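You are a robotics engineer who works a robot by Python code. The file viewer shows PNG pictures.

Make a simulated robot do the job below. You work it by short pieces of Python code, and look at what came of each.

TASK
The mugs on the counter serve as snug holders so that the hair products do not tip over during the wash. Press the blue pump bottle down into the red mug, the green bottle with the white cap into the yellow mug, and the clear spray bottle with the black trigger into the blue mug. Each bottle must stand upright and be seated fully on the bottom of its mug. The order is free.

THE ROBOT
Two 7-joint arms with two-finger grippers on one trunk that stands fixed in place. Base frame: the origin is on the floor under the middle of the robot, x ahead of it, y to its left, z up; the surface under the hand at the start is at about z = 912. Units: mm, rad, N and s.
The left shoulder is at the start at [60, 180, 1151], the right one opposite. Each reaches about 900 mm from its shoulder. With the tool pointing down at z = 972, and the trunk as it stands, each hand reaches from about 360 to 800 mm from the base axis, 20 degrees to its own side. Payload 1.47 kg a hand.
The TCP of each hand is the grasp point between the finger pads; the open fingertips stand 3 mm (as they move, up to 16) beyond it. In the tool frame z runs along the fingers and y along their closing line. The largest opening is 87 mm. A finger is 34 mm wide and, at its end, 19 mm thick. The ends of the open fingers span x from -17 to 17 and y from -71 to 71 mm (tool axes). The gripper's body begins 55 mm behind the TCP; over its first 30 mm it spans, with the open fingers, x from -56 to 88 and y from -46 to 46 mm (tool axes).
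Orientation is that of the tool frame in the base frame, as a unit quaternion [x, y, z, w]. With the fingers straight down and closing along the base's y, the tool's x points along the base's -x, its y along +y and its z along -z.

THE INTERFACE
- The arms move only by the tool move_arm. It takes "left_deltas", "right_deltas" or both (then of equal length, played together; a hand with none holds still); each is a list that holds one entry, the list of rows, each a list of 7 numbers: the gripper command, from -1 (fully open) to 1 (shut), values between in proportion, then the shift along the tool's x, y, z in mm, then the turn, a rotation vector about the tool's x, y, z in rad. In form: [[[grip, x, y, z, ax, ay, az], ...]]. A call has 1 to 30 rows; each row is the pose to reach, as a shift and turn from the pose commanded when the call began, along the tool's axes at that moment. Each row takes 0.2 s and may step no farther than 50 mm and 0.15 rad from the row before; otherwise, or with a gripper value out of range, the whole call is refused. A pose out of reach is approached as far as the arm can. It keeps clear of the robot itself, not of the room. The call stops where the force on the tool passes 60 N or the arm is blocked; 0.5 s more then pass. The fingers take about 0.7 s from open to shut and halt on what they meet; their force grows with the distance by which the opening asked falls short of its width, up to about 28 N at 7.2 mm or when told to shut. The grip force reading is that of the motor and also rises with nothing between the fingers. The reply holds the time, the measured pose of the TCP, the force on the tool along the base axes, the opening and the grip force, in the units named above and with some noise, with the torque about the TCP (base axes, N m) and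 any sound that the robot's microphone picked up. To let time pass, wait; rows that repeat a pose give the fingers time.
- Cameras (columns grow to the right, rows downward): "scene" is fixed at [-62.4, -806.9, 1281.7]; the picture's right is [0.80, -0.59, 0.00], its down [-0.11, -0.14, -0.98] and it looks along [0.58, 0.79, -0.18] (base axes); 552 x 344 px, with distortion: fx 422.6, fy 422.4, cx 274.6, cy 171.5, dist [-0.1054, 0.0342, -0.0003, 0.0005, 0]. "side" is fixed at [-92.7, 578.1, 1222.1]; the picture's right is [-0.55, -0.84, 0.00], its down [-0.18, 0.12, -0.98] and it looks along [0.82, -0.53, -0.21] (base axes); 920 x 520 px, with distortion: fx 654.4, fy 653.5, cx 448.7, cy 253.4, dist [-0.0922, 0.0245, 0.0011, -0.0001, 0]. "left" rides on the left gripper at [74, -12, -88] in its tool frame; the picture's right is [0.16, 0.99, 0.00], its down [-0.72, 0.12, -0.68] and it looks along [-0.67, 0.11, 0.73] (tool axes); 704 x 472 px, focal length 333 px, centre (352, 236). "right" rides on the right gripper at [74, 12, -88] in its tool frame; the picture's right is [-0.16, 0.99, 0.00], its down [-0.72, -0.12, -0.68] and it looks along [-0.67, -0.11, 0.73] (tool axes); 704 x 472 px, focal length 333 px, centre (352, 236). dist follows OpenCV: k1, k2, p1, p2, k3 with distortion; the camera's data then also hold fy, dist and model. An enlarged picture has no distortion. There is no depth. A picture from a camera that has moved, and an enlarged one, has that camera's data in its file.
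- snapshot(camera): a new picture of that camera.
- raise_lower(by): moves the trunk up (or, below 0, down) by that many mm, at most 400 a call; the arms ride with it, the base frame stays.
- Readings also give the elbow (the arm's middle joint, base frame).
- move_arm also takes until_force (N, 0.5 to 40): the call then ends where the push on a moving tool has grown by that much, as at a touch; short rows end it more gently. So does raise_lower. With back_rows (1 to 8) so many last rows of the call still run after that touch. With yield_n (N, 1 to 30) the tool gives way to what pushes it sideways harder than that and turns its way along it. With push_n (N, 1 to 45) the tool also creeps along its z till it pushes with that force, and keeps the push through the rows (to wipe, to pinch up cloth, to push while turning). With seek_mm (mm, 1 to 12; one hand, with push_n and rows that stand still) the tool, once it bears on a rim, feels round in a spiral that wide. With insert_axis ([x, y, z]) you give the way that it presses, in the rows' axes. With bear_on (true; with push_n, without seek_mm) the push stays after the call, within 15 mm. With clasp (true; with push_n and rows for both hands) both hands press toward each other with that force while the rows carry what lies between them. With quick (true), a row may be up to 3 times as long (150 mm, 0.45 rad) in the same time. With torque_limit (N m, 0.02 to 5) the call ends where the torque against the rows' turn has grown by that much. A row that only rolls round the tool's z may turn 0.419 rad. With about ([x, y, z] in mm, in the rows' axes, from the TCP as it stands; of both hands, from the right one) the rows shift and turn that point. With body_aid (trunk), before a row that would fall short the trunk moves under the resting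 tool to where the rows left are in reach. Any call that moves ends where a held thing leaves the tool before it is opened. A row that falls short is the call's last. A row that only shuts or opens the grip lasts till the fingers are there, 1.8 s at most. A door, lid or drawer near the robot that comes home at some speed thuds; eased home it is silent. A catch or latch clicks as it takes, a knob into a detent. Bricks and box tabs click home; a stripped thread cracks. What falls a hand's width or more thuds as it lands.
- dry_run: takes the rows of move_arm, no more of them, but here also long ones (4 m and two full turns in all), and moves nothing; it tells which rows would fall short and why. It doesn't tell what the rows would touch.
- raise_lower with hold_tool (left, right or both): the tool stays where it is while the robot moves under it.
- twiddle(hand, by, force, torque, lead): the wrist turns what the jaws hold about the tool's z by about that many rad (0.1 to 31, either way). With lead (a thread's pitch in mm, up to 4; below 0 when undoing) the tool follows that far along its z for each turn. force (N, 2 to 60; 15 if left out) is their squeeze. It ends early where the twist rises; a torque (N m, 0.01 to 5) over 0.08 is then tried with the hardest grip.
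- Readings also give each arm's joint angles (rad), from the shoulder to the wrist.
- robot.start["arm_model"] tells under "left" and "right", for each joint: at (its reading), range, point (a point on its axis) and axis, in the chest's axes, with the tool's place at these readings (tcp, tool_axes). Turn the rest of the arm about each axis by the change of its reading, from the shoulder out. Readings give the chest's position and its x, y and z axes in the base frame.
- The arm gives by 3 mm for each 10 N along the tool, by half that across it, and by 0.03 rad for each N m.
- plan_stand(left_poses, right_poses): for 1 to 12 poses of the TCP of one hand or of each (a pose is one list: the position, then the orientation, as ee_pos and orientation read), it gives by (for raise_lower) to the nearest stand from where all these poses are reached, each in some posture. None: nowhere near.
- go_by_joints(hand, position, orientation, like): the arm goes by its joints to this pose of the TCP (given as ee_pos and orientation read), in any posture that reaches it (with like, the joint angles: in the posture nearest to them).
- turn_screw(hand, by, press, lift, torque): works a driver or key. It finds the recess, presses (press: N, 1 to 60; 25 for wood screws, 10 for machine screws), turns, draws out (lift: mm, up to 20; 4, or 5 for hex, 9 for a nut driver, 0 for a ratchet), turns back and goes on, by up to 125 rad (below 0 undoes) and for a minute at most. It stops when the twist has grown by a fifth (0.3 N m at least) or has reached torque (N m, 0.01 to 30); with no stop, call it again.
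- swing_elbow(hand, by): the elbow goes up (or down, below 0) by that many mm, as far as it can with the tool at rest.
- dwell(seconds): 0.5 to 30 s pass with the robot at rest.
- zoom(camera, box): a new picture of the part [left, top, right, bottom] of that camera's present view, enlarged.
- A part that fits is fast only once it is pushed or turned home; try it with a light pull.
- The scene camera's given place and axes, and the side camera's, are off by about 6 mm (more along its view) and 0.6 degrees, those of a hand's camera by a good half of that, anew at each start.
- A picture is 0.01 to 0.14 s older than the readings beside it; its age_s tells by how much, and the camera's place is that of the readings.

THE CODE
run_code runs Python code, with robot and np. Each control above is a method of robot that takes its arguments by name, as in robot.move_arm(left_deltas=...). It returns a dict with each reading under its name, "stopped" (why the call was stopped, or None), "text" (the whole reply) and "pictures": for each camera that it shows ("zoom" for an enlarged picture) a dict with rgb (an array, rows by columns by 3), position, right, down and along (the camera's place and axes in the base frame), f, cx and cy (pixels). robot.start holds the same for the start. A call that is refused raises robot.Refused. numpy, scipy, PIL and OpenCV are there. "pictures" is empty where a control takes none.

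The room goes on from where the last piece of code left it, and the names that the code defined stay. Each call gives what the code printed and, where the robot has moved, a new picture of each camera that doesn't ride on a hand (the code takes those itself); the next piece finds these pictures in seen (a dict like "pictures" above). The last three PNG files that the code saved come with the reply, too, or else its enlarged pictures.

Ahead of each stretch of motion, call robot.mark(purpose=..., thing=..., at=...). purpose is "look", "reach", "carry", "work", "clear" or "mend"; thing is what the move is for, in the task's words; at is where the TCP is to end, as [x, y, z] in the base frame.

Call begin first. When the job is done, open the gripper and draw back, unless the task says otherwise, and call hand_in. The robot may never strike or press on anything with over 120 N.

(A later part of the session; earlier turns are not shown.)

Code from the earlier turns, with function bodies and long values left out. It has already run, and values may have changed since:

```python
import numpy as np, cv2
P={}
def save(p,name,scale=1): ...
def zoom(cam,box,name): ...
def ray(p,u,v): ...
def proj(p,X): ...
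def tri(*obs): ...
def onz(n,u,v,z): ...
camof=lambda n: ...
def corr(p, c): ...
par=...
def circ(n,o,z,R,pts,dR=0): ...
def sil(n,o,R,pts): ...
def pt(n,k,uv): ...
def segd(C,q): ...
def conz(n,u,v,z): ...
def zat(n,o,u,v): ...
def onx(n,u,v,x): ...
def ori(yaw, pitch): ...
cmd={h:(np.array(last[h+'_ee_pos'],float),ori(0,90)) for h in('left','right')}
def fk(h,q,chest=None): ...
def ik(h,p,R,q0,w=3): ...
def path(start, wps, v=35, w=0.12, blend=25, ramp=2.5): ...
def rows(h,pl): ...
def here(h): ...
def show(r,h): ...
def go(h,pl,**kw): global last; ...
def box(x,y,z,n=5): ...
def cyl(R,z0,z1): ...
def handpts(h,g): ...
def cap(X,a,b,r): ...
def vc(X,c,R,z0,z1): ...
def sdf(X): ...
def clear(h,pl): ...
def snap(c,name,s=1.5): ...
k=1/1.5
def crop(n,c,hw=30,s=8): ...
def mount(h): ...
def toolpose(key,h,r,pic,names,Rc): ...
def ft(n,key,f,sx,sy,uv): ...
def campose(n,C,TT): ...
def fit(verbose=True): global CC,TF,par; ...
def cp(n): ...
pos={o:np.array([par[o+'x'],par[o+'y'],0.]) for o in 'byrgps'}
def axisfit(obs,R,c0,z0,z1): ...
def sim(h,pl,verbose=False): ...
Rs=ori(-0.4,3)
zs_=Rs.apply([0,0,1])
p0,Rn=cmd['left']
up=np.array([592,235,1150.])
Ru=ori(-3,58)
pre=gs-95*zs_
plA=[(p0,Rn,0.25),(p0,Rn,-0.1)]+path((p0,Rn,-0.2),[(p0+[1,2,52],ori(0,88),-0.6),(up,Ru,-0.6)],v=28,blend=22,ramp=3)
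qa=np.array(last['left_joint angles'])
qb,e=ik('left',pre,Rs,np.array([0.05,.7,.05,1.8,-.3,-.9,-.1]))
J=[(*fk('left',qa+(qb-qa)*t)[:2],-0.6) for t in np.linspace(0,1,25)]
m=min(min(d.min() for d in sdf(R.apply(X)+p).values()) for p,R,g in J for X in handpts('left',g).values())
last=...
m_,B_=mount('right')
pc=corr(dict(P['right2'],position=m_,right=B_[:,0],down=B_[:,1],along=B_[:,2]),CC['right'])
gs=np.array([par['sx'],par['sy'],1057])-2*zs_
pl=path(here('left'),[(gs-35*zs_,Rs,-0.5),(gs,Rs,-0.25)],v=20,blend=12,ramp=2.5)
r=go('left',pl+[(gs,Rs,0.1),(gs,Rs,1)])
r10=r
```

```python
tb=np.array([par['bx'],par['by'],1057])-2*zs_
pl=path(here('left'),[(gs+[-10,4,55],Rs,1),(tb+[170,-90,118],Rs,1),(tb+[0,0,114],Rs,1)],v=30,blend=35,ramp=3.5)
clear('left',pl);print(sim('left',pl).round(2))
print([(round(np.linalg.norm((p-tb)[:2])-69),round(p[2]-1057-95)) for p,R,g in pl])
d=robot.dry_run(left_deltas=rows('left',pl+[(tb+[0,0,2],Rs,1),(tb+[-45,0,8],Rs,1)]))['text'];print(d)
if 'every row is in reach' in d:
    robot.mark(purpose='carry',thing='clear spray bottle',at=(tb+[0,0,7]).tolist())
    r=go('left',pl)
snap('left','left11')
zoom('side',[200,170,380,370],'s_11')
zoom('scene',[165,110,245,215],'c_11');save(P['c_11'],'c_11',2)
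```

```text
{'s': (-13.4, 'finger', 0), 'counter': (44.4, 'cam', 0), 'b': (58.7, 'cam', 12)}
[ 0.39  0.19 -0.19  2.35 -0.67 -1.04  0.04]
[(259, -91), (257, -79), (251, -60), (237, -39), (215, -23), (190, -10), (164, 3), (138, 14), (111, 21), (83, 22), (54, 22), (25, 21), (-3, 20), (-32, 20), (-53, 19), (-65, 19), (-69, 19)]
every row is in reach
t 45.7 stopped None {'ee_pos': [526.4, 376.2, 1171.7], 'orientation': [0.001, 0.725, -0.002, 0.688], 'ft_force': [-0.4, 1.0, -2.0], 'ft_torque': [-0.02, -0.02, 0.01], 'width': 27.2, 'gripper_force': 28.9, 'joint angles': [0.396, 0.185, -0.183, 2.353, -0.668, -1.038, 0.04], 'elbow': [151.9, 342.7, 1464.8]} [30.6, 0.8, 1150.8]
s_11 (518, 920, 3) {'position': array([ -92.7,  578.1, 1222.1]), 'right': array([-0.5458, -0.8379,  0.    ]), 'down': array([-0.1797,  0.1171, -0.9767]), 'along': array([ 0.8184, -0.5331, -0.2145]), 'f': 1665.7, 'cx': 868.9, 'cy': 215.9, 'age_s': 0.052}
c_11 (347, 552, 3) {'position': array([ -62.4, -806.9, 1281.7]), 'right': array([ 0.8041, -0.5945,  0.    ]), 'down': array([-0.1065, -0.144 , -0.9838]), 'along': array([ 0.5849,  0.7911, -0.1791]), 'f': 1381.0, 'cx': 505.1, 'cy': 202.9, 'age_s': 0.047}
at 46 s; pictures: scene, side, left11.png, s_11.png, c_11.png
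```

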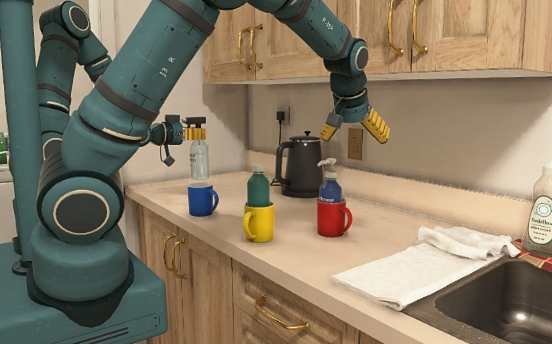

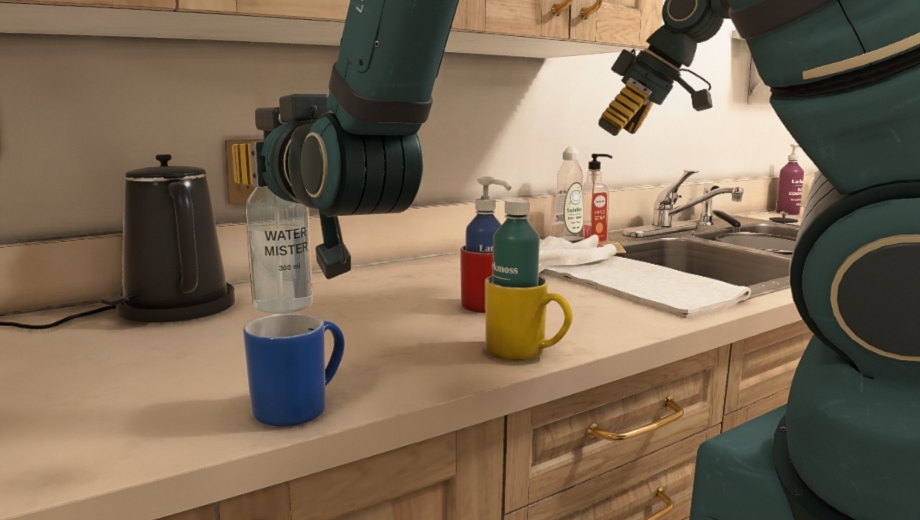

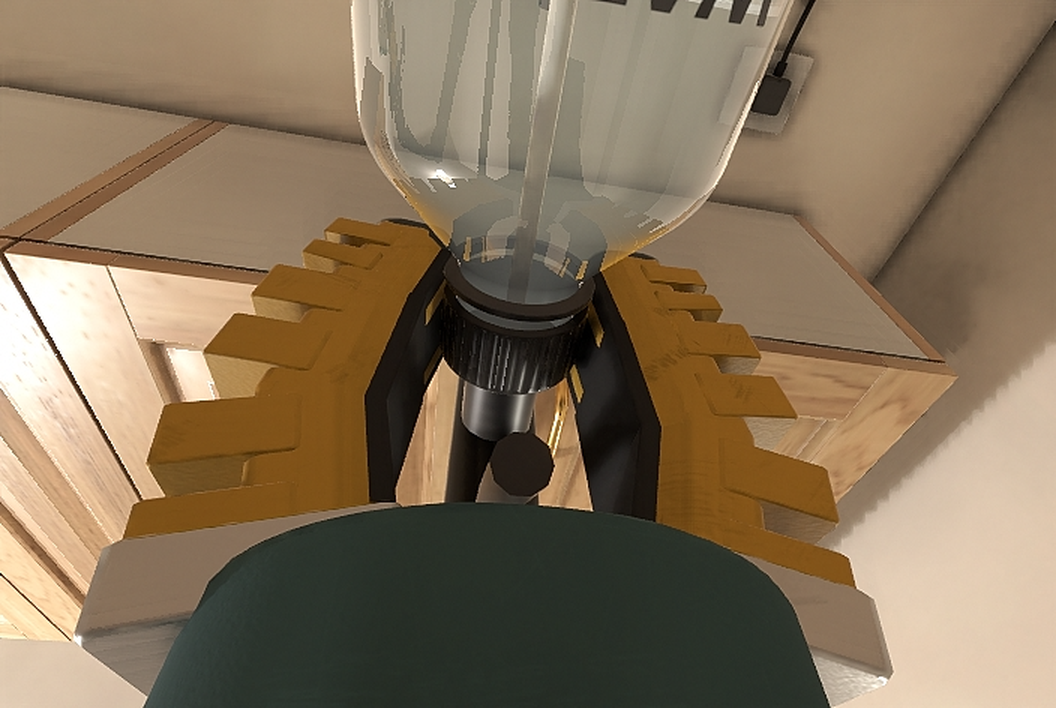

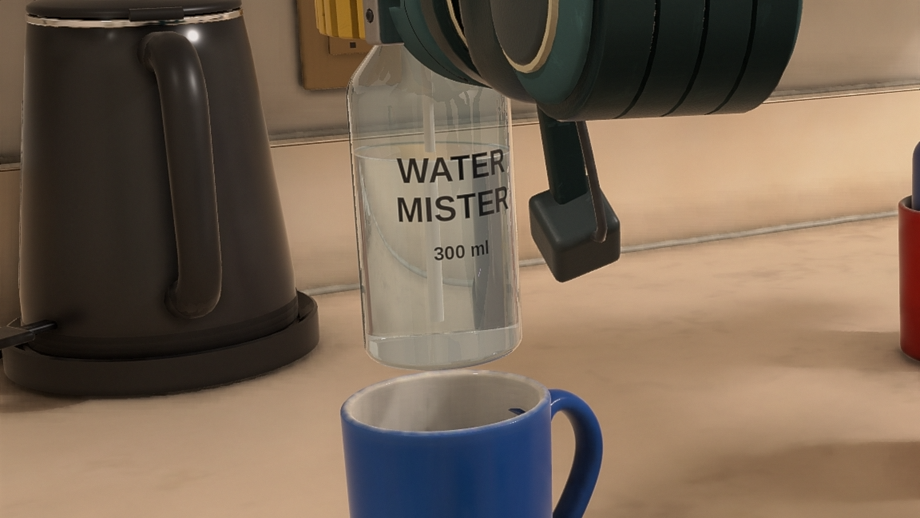

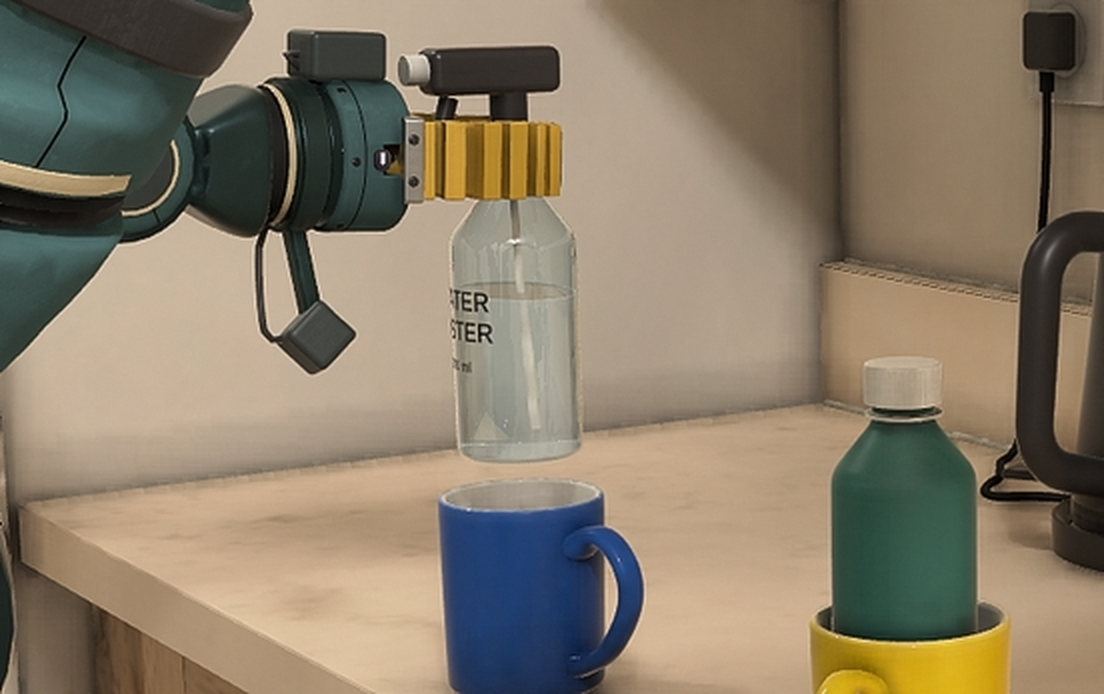

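```python
p0=cmd['left'][0];c=p0+[0.4,0,0]
zs=list(np.linspace(p0[2]-8,1069.5,10))+list(np.arange(1068,1054.5,-1.5))
pl=[(np.r_[c[:2],z],Rs,1) for z in zs]
robot.mark(purpose='work',thing='clear spray bottle into the blue mug',at=[float(c[0]),float(c[1]),1064])
r=go('left',pl,until_force=12)
snap('left','left12')
zoom('side',[200,190,400,440],'s_12')
zoom('scene',[165,130,245,225],'c_12');save(P['c_12'],'c_12',2)
print(fk('left',r10['left_joint angles'])[0],fk('left',last['left_joint angles'])[0])
```

```text
time: 52.0
left_ee_pos: [527.5, 376.0, 1064.9]
left_orientation: [0.002, 0.723, 0.0, 0.691]
left_ft_force: [-0.6, -1.1, 0.9]
left_ft_torque: [-0.02, 0.05, 0.02]
left_width: 27.2
left_gripper_force: 28.8
left_joint angles: [0.475, 0.51, -0.204, 2.325, -0.665, -1.333, -0.082]
left_elbow: [241.4, 376.6, 1396.0]
right_ee_pos: [620.3, -189.8, 1196.4]
right_orientation: [-0.247, 0.93, 0.072, 0.262]
right_ft_force: [-0.6, 1.0, -0.4]
right_ft_torque: [-0.01, -0.01, 0.02]
right_width: 85.2
right_gripper_force: 0.1
right_joint angles: [0.215, 0.347, 0.314, 1.691, -0.286, 0.667, -0.361]
right_elbow: [214.0, -313.4, 1456.2]
left joints allow a turn about the tool's z of: [4.712, -5.76]
trunk travel left (down, up): [-151.0, 79.0]
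chest position: [30.3, 0.7, 1150.8]
chest axes: [[1.0, 0.0, 0.0001], [0.0, 1.0, 0.0001], [-0.0001, -0.0001, 1.0]]
stopped in row 18 (left hand): the force on the tool changed by as much as was asked; the commanded pose now lies on the row's line, as far along as the tool got
s_12 (518, 920, 3) {'position': array([ -92.7,  578.1, 1222.1]), 'right': array([-0.5458, -0.8379,  0.    ]), 'down': array([-0.1797,  0.1171, -0.9767]), 'along': array([ 0.8184, -0.5331, -0.2145]), 'f': 1328.5, 'cx': 766.9, 'cy': 130.8, 'age_s': 0.038}
c_12 (347, 552, 3) {'position': array([ -62.4, -806.9, 1281.7]), 'right': array([ 0.8041, -0.5945,  0.    ]), 'down': array([-0.1065, -0.144 , -0.9838]), 'along': array([ 0.5849,  0.7911, -0.1791]), 'f': 1527.4, 'cx': 529.4, 'cy': 151.2, 'age_s': 0.032}
[ 817.38044167  221.38385458 1056.26511681] [ 528.08480349  376.29734284 1063.00810014]
at 52 s; pictures: scene, side, left12.png, s_12.png, c_12.png
```

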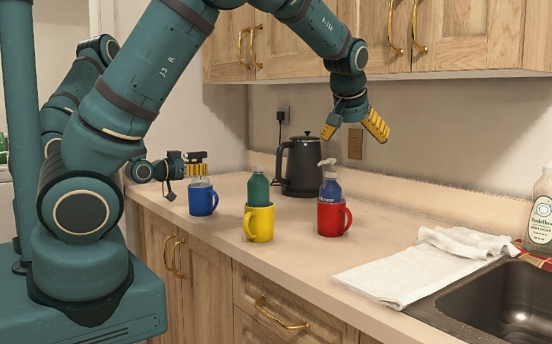

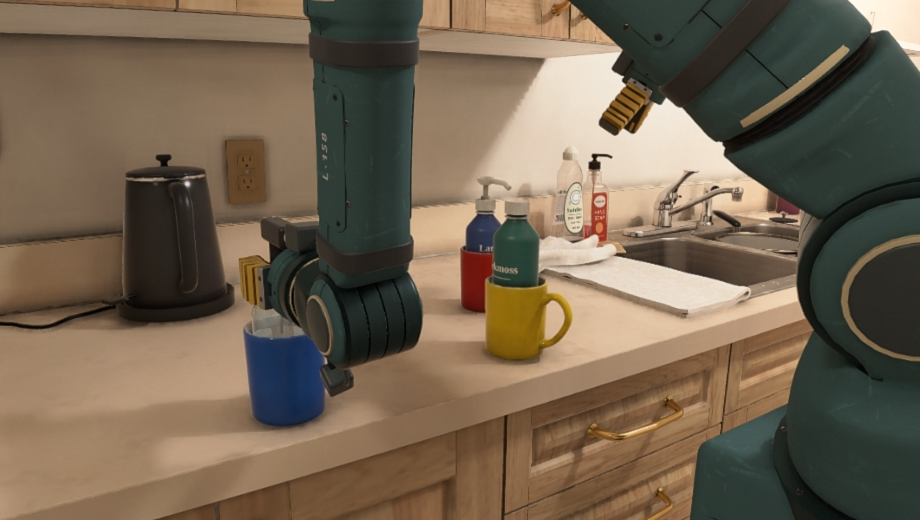

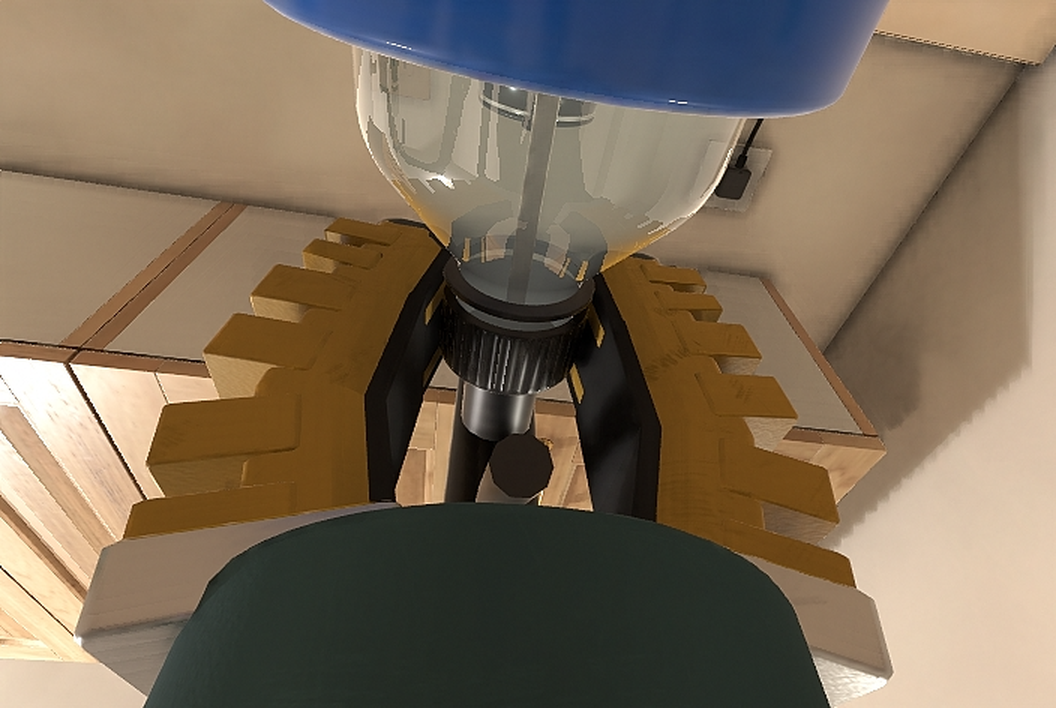

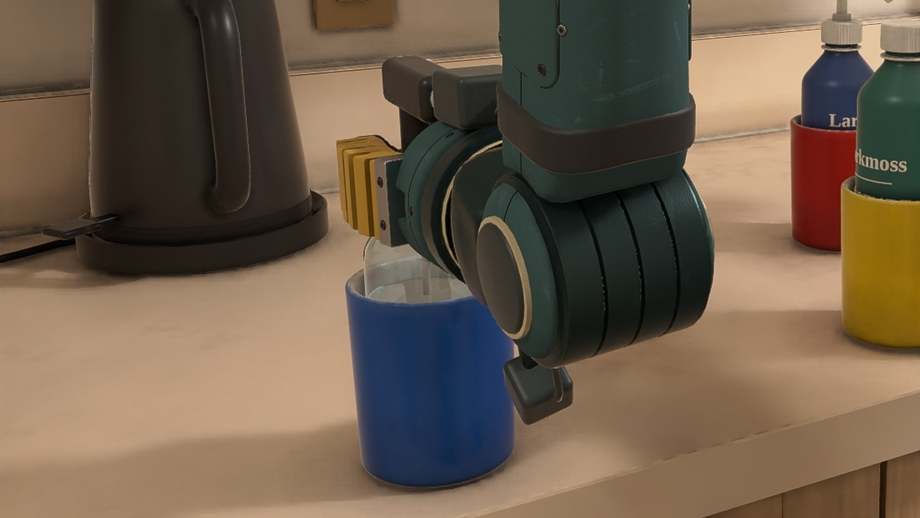

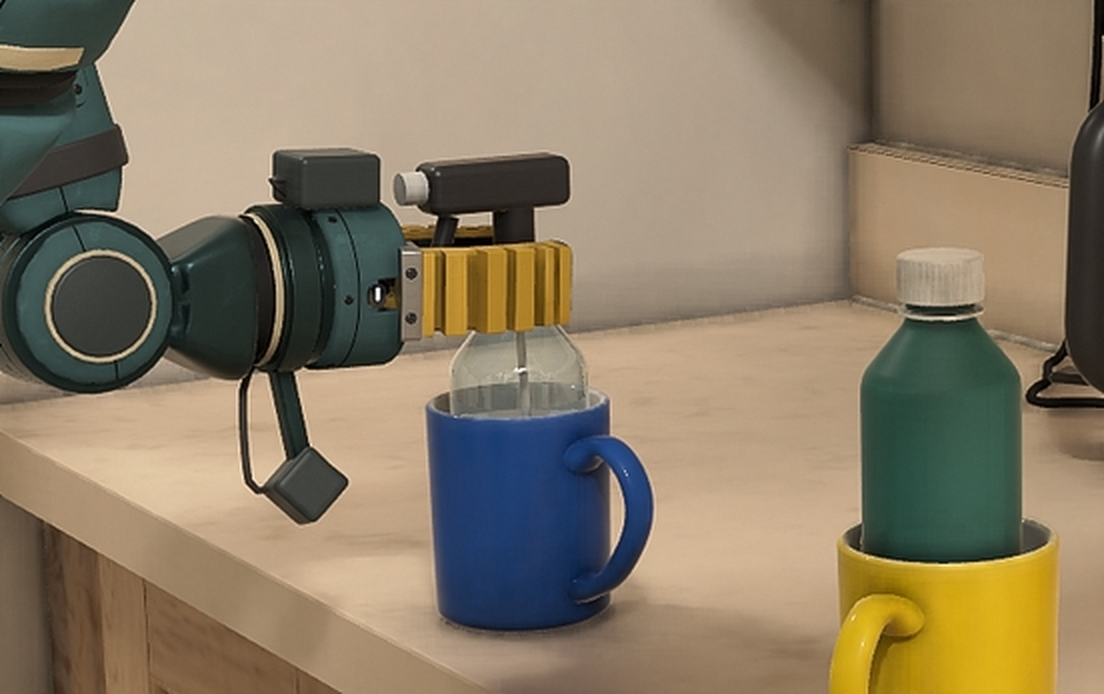

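```python
pos['s']=pos['b']+[0,0,7]
p0,Rn=cmd['left'];end=np.array([440,385,1190.])
pl=[(p0,Rn,0.15),(p0,Rn,-0.2)]+path((p0,Rn,-0.35),[(p0+[-58,0,5],Rs,-1),(end,ori(-5,35),-1)],v=25,w=.1,blend=20,ramp=3)
clear('left',pl[2:]);sim('left',pl,True)
m=min(min(d.min() for d in sdf(R.apply(X)+p).values()) for p,R,g in pl[3:] for X in handpts('left',g).values())
d=robot.dry_run(left_deltas=rows('left',pl))['text'];print(d,m)
if 'every row is in reach' in d and m>8:
    robot.mark(purpose='clear',thing='clear spray bottle',at=end.tolist())
    r=go('left',pl)
    zoom('side',[210,165,600,440],'s_13')
    zoom('scene',[175,135,365,250],'c_13');save(P['c_13'],'c_13',2)
    snap('left','left13')
```

```text
{'b': (35.4, 'body', 0), 's': (8.0, 'body', 0), 'counter': (51.7, 'cam', 0)}
[ 528.  376. 1065.] [ 0.47  0.5  -0.2   2.33 -0.66 -1.33 -0.08] 0.0 elbow [ 242.  379. 1398.] wrist [ 335.  377. 1074.]
[ 528.  376. 1065.] [ 0.47  0.5  -0.2   2.33 -0.66 -1.33 -0.08] 0.0 elbow [ 242.  379. 1398.] wrist [ 335.  377. 1074.]
[ 523.  376. 1065.] [ 0.48  0.5  -0.21  2.34 -0.67 -1.34 -0.08] 0.0 elbow [ 240.  380. 1400.] wrist [ 331.  377. 1074.]
[ 511.  376. 1066.] [ 0.49  0.48 -0.22  2.37 -0.69 -1.36 -0.09] 0.0 elbow [ 234.  381. 1403.] wrist [ 319.  377. 1075.]
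[ 490.  376. 1068.] [ 0.51  0.46 -0.23  2.42 -0.73 -1.38 -0.09] 0.0 elbow [ 225.  383. 1408.] wrist [ 298.  377. 1078.]
[ 472.  376. 1076.] [ 0.52  0.39 -0.26  2.47 -0.77 -1.34 -0.08] 0.0 elbow [ 205.  379. 1422.] wrist [ 280.  379. 1092.]
[ 463.  378. 1095.] [ 0.5   0.26 -0.27  2.49 -0.8  -1.17 -0.03] 0.0 elbow [ 170.  364. 1448.] wrist [ 274.  382. 1126.]
[ 458.  379. 1116.] [ 0.48  0.13 -0.26  2.49 -0.86 -0.95  0.06] 0.0 elbow [ 129.  346. 1470.] wrist [ 273.  386. 1166.]
[ 453.  381. 1137.] [ 0.46  0.01 -0.24  2.47 -0.95 -0.72  0.19] 0.0 elbow [  92.  329. 1484.] wrist [ 273.  390. 1205.]
[ 448.  383. 1158.] [ 0.43 -0.09 -0.22  2.42 -1.14 -0.52  0.41] 0.1 elbow [  60.  314. 1491.] wrist [ 276.  394. 1244.]
[ 443.  384. 1176.] [ 0.41 -0.16 -0.2   2.38 -1.44 -0.39  0.73] 0.1 elbow [  39.  304. 1494.] wrist [ 279.  396. 1275.]
[ 441.  385. 1186.] [ 0.44 -0.19 -0.15  2.34 -1.7  -0.35  1.01] 0.1 elbow [  30.  298. 1496.] wrist [ 282.  398. 1294.]
[ 440.  385. 1190.] [ 0.46 -0.19 -0.13  2.33 -1.8  -0.34  1.12] 0.0 elbow [  28.  295. 1497.] wrist [ 283.  399. 1300.]
every row is in reach 19.15114490239529
t 56.2 stopped None {'ee_pos': [441.4, 385.4, 1189.0], 'orientation': [0.04, 0.887, -0.022, 0.459], 'ft_force': [-0.5, 0.2, 0.2], 'ft_torque': [-0.03, 0.04, -0.02], 'width': 85.3, 'gripper_force': 0.8, 'joint angles': [0.394, -0.19, -0.188, 2.327, -1.831, -0.335, 1.14], 'elbow': [24.1, 300.5, 1496.2]} [30.3, 0.7, 1150.8]
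s_13 (518, 920, 3) {'position': array([ -92.7,  578.1, 1222.1]), 'right': array([-0.5458, -0.8379,  0.    ]), 'down': array([-0.1797,  0.1171, -0.9767]), 'along': array([ 0.8184, -0.5331, -0.2145]), 'f': 1208.6, 'cx': 543.1, 'cy': 166.0, 'age_s': 0.052}
c_13 (347, 552, 3) {'position': array([ -62.4, -806.9, 1281.7]), 'right': array([ 0.8041, -0.5945,  0.    ]), 'down': array([-0.1065, -0.144 , -0.9838]), 'along': array([ 0.5849,  0.7911, -0.1791]), 'f': 1216.2, 'cx': 289.5, 'cy': 112.0, 'age_s': 0.046}
at 56 s; pictures: scene, side, s_13.png, c_13.png, left13.png
```

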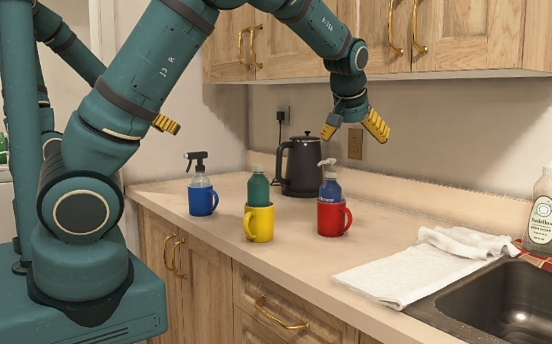

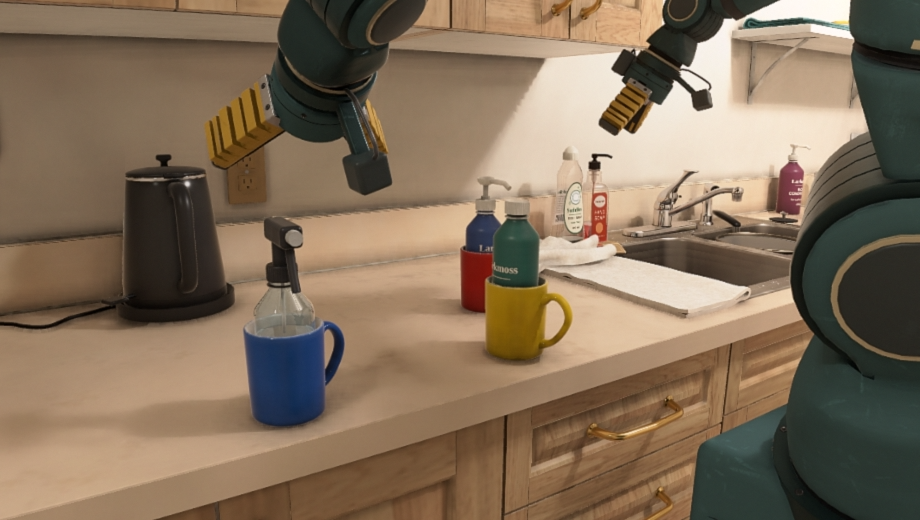

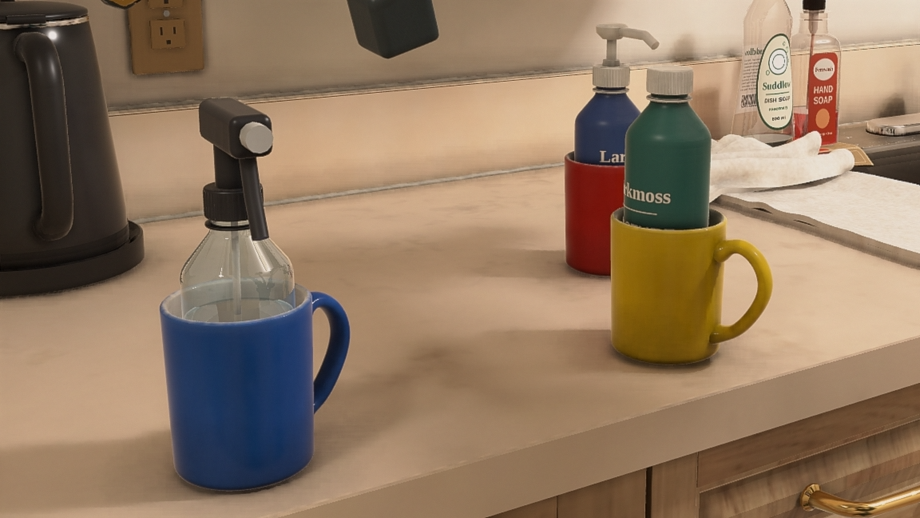

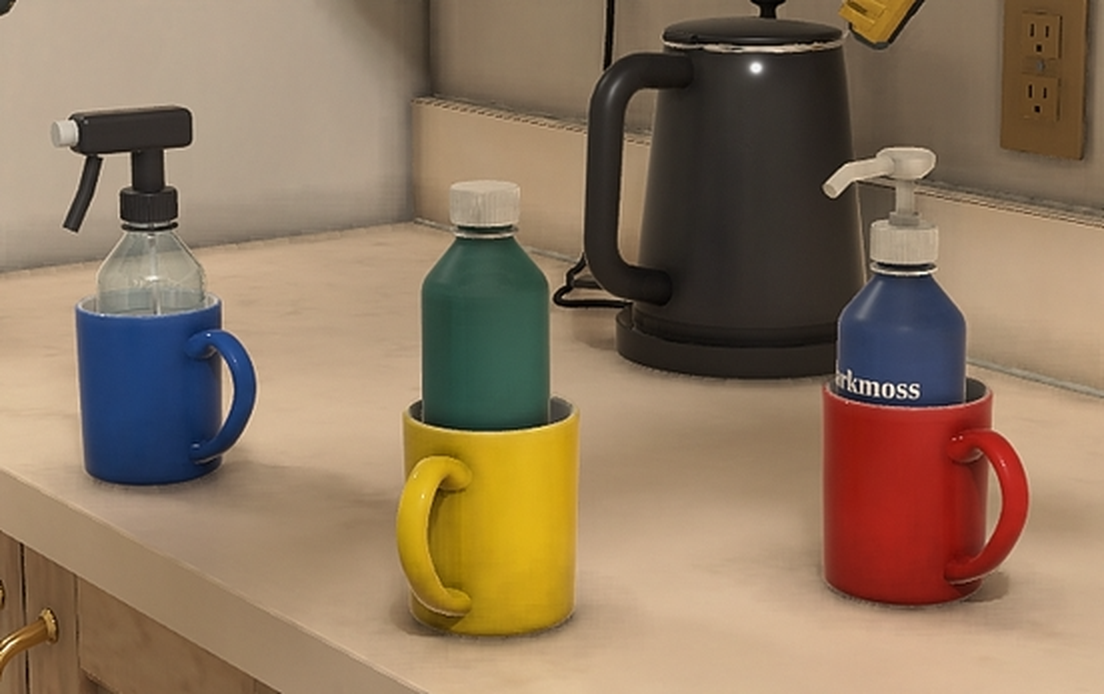

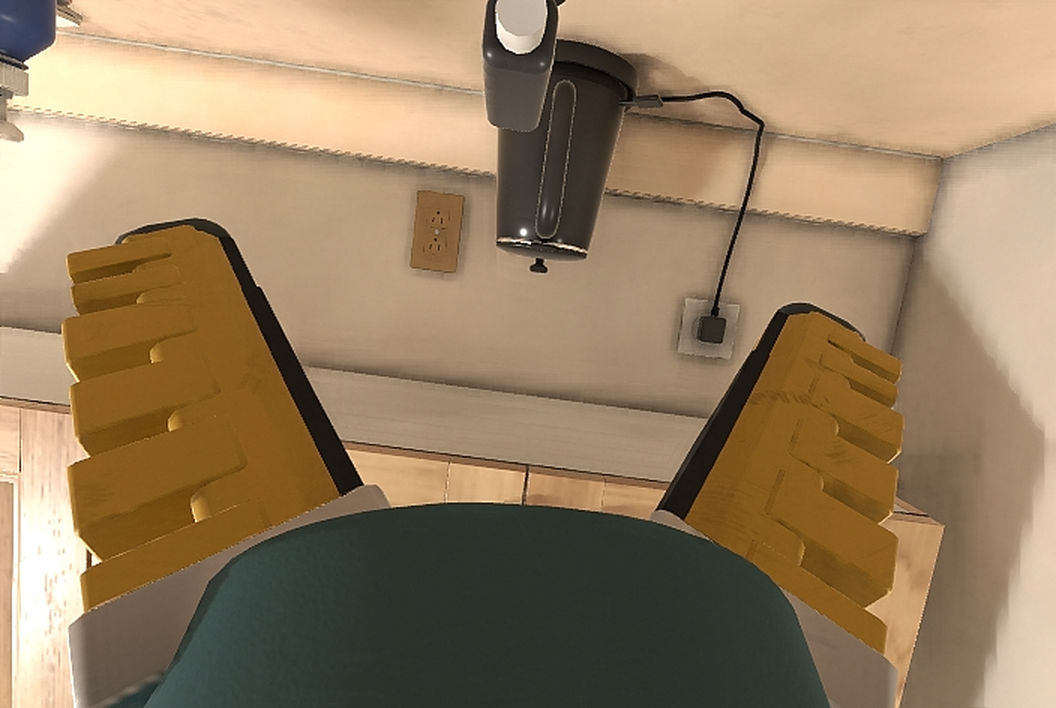

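```python
P['_a']=cp('s_13');P['_b']=cp('c_13')
for nm,a,b_,z in [('spray nozzle',(258.5,138.5),(57/2,133/2),par['snz']),('green cap',(669.5,69),(485/2,186/2),par['gz']),('pump top',(612,25),(906/2,151/2),par['pz'])]:
    X,e=tri(('_a',*a),('_b',*b_));print(nm,X,e,'above start',round(X[2]-z,1))
for o,R,s1,s2,c1,c2 in [('b',29.7,[(181,280),(293.5,273)],[(203,200)],[(97,285),(205,285)],[(119.5,205),(178,205)]),('y',29.3,[(625,142),(711,142),(624,215),(708.5,215)],[(646.5,80),(693,80)],[(421,300),(550,300),(423,410),(550,410)],[(450,203),(520,203)]),('r',30.1,[(575,130),(574.5,155)],[(592.5,77),(630,77)],[(839,330),(967,330),(836,385),(965,385)],[(871,242),(939,242)])]:
    print(o,pos[o].round(1));axisfit([('s_13',s1,0),('s_13',s2,15.7),('c_13',np.array(c1)/2,0),('c_13',np.array(c2)/2,15.7)],R,pos[o],1007,1107)
```

```text
spray nozzle [ 479.1  376.8 1104.7] [0.2, 0.2] above start 7.4
green cap [ 542.5   68.  1109.4] [0.4, 0.4] above start 6.6
pump top [ 721.5  -15.  1118.9] [0.4, 0.4] above start 6.6
b [529.2 375.6   0. ]
low [530.  374.1] high [530.4 374.2] res [-0.1 -0.1  0.  -0.5 -0.5  0.   0. ]
y [542.6  65.3   0. ]
low [542.3  67.8] high [542.3  67.7] res [-0.2 -0.4 -0.5 -0.4 -0.2 -0.1 -0.3 -0.4 -0.5 -0.5 -0.1 -0.1]
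r [723.1 -18.    0. ]
low [721.3 -15.1] high [722.2 -15.5] res [-0.2  0.1 -0.1 -0.1 -0.7 -0.2  0.  -0.2  0.  -0.1]
at 56 s; pictures: none, as the robot has not moved
```

Request:
hand_in()

```text
Handed in.
```

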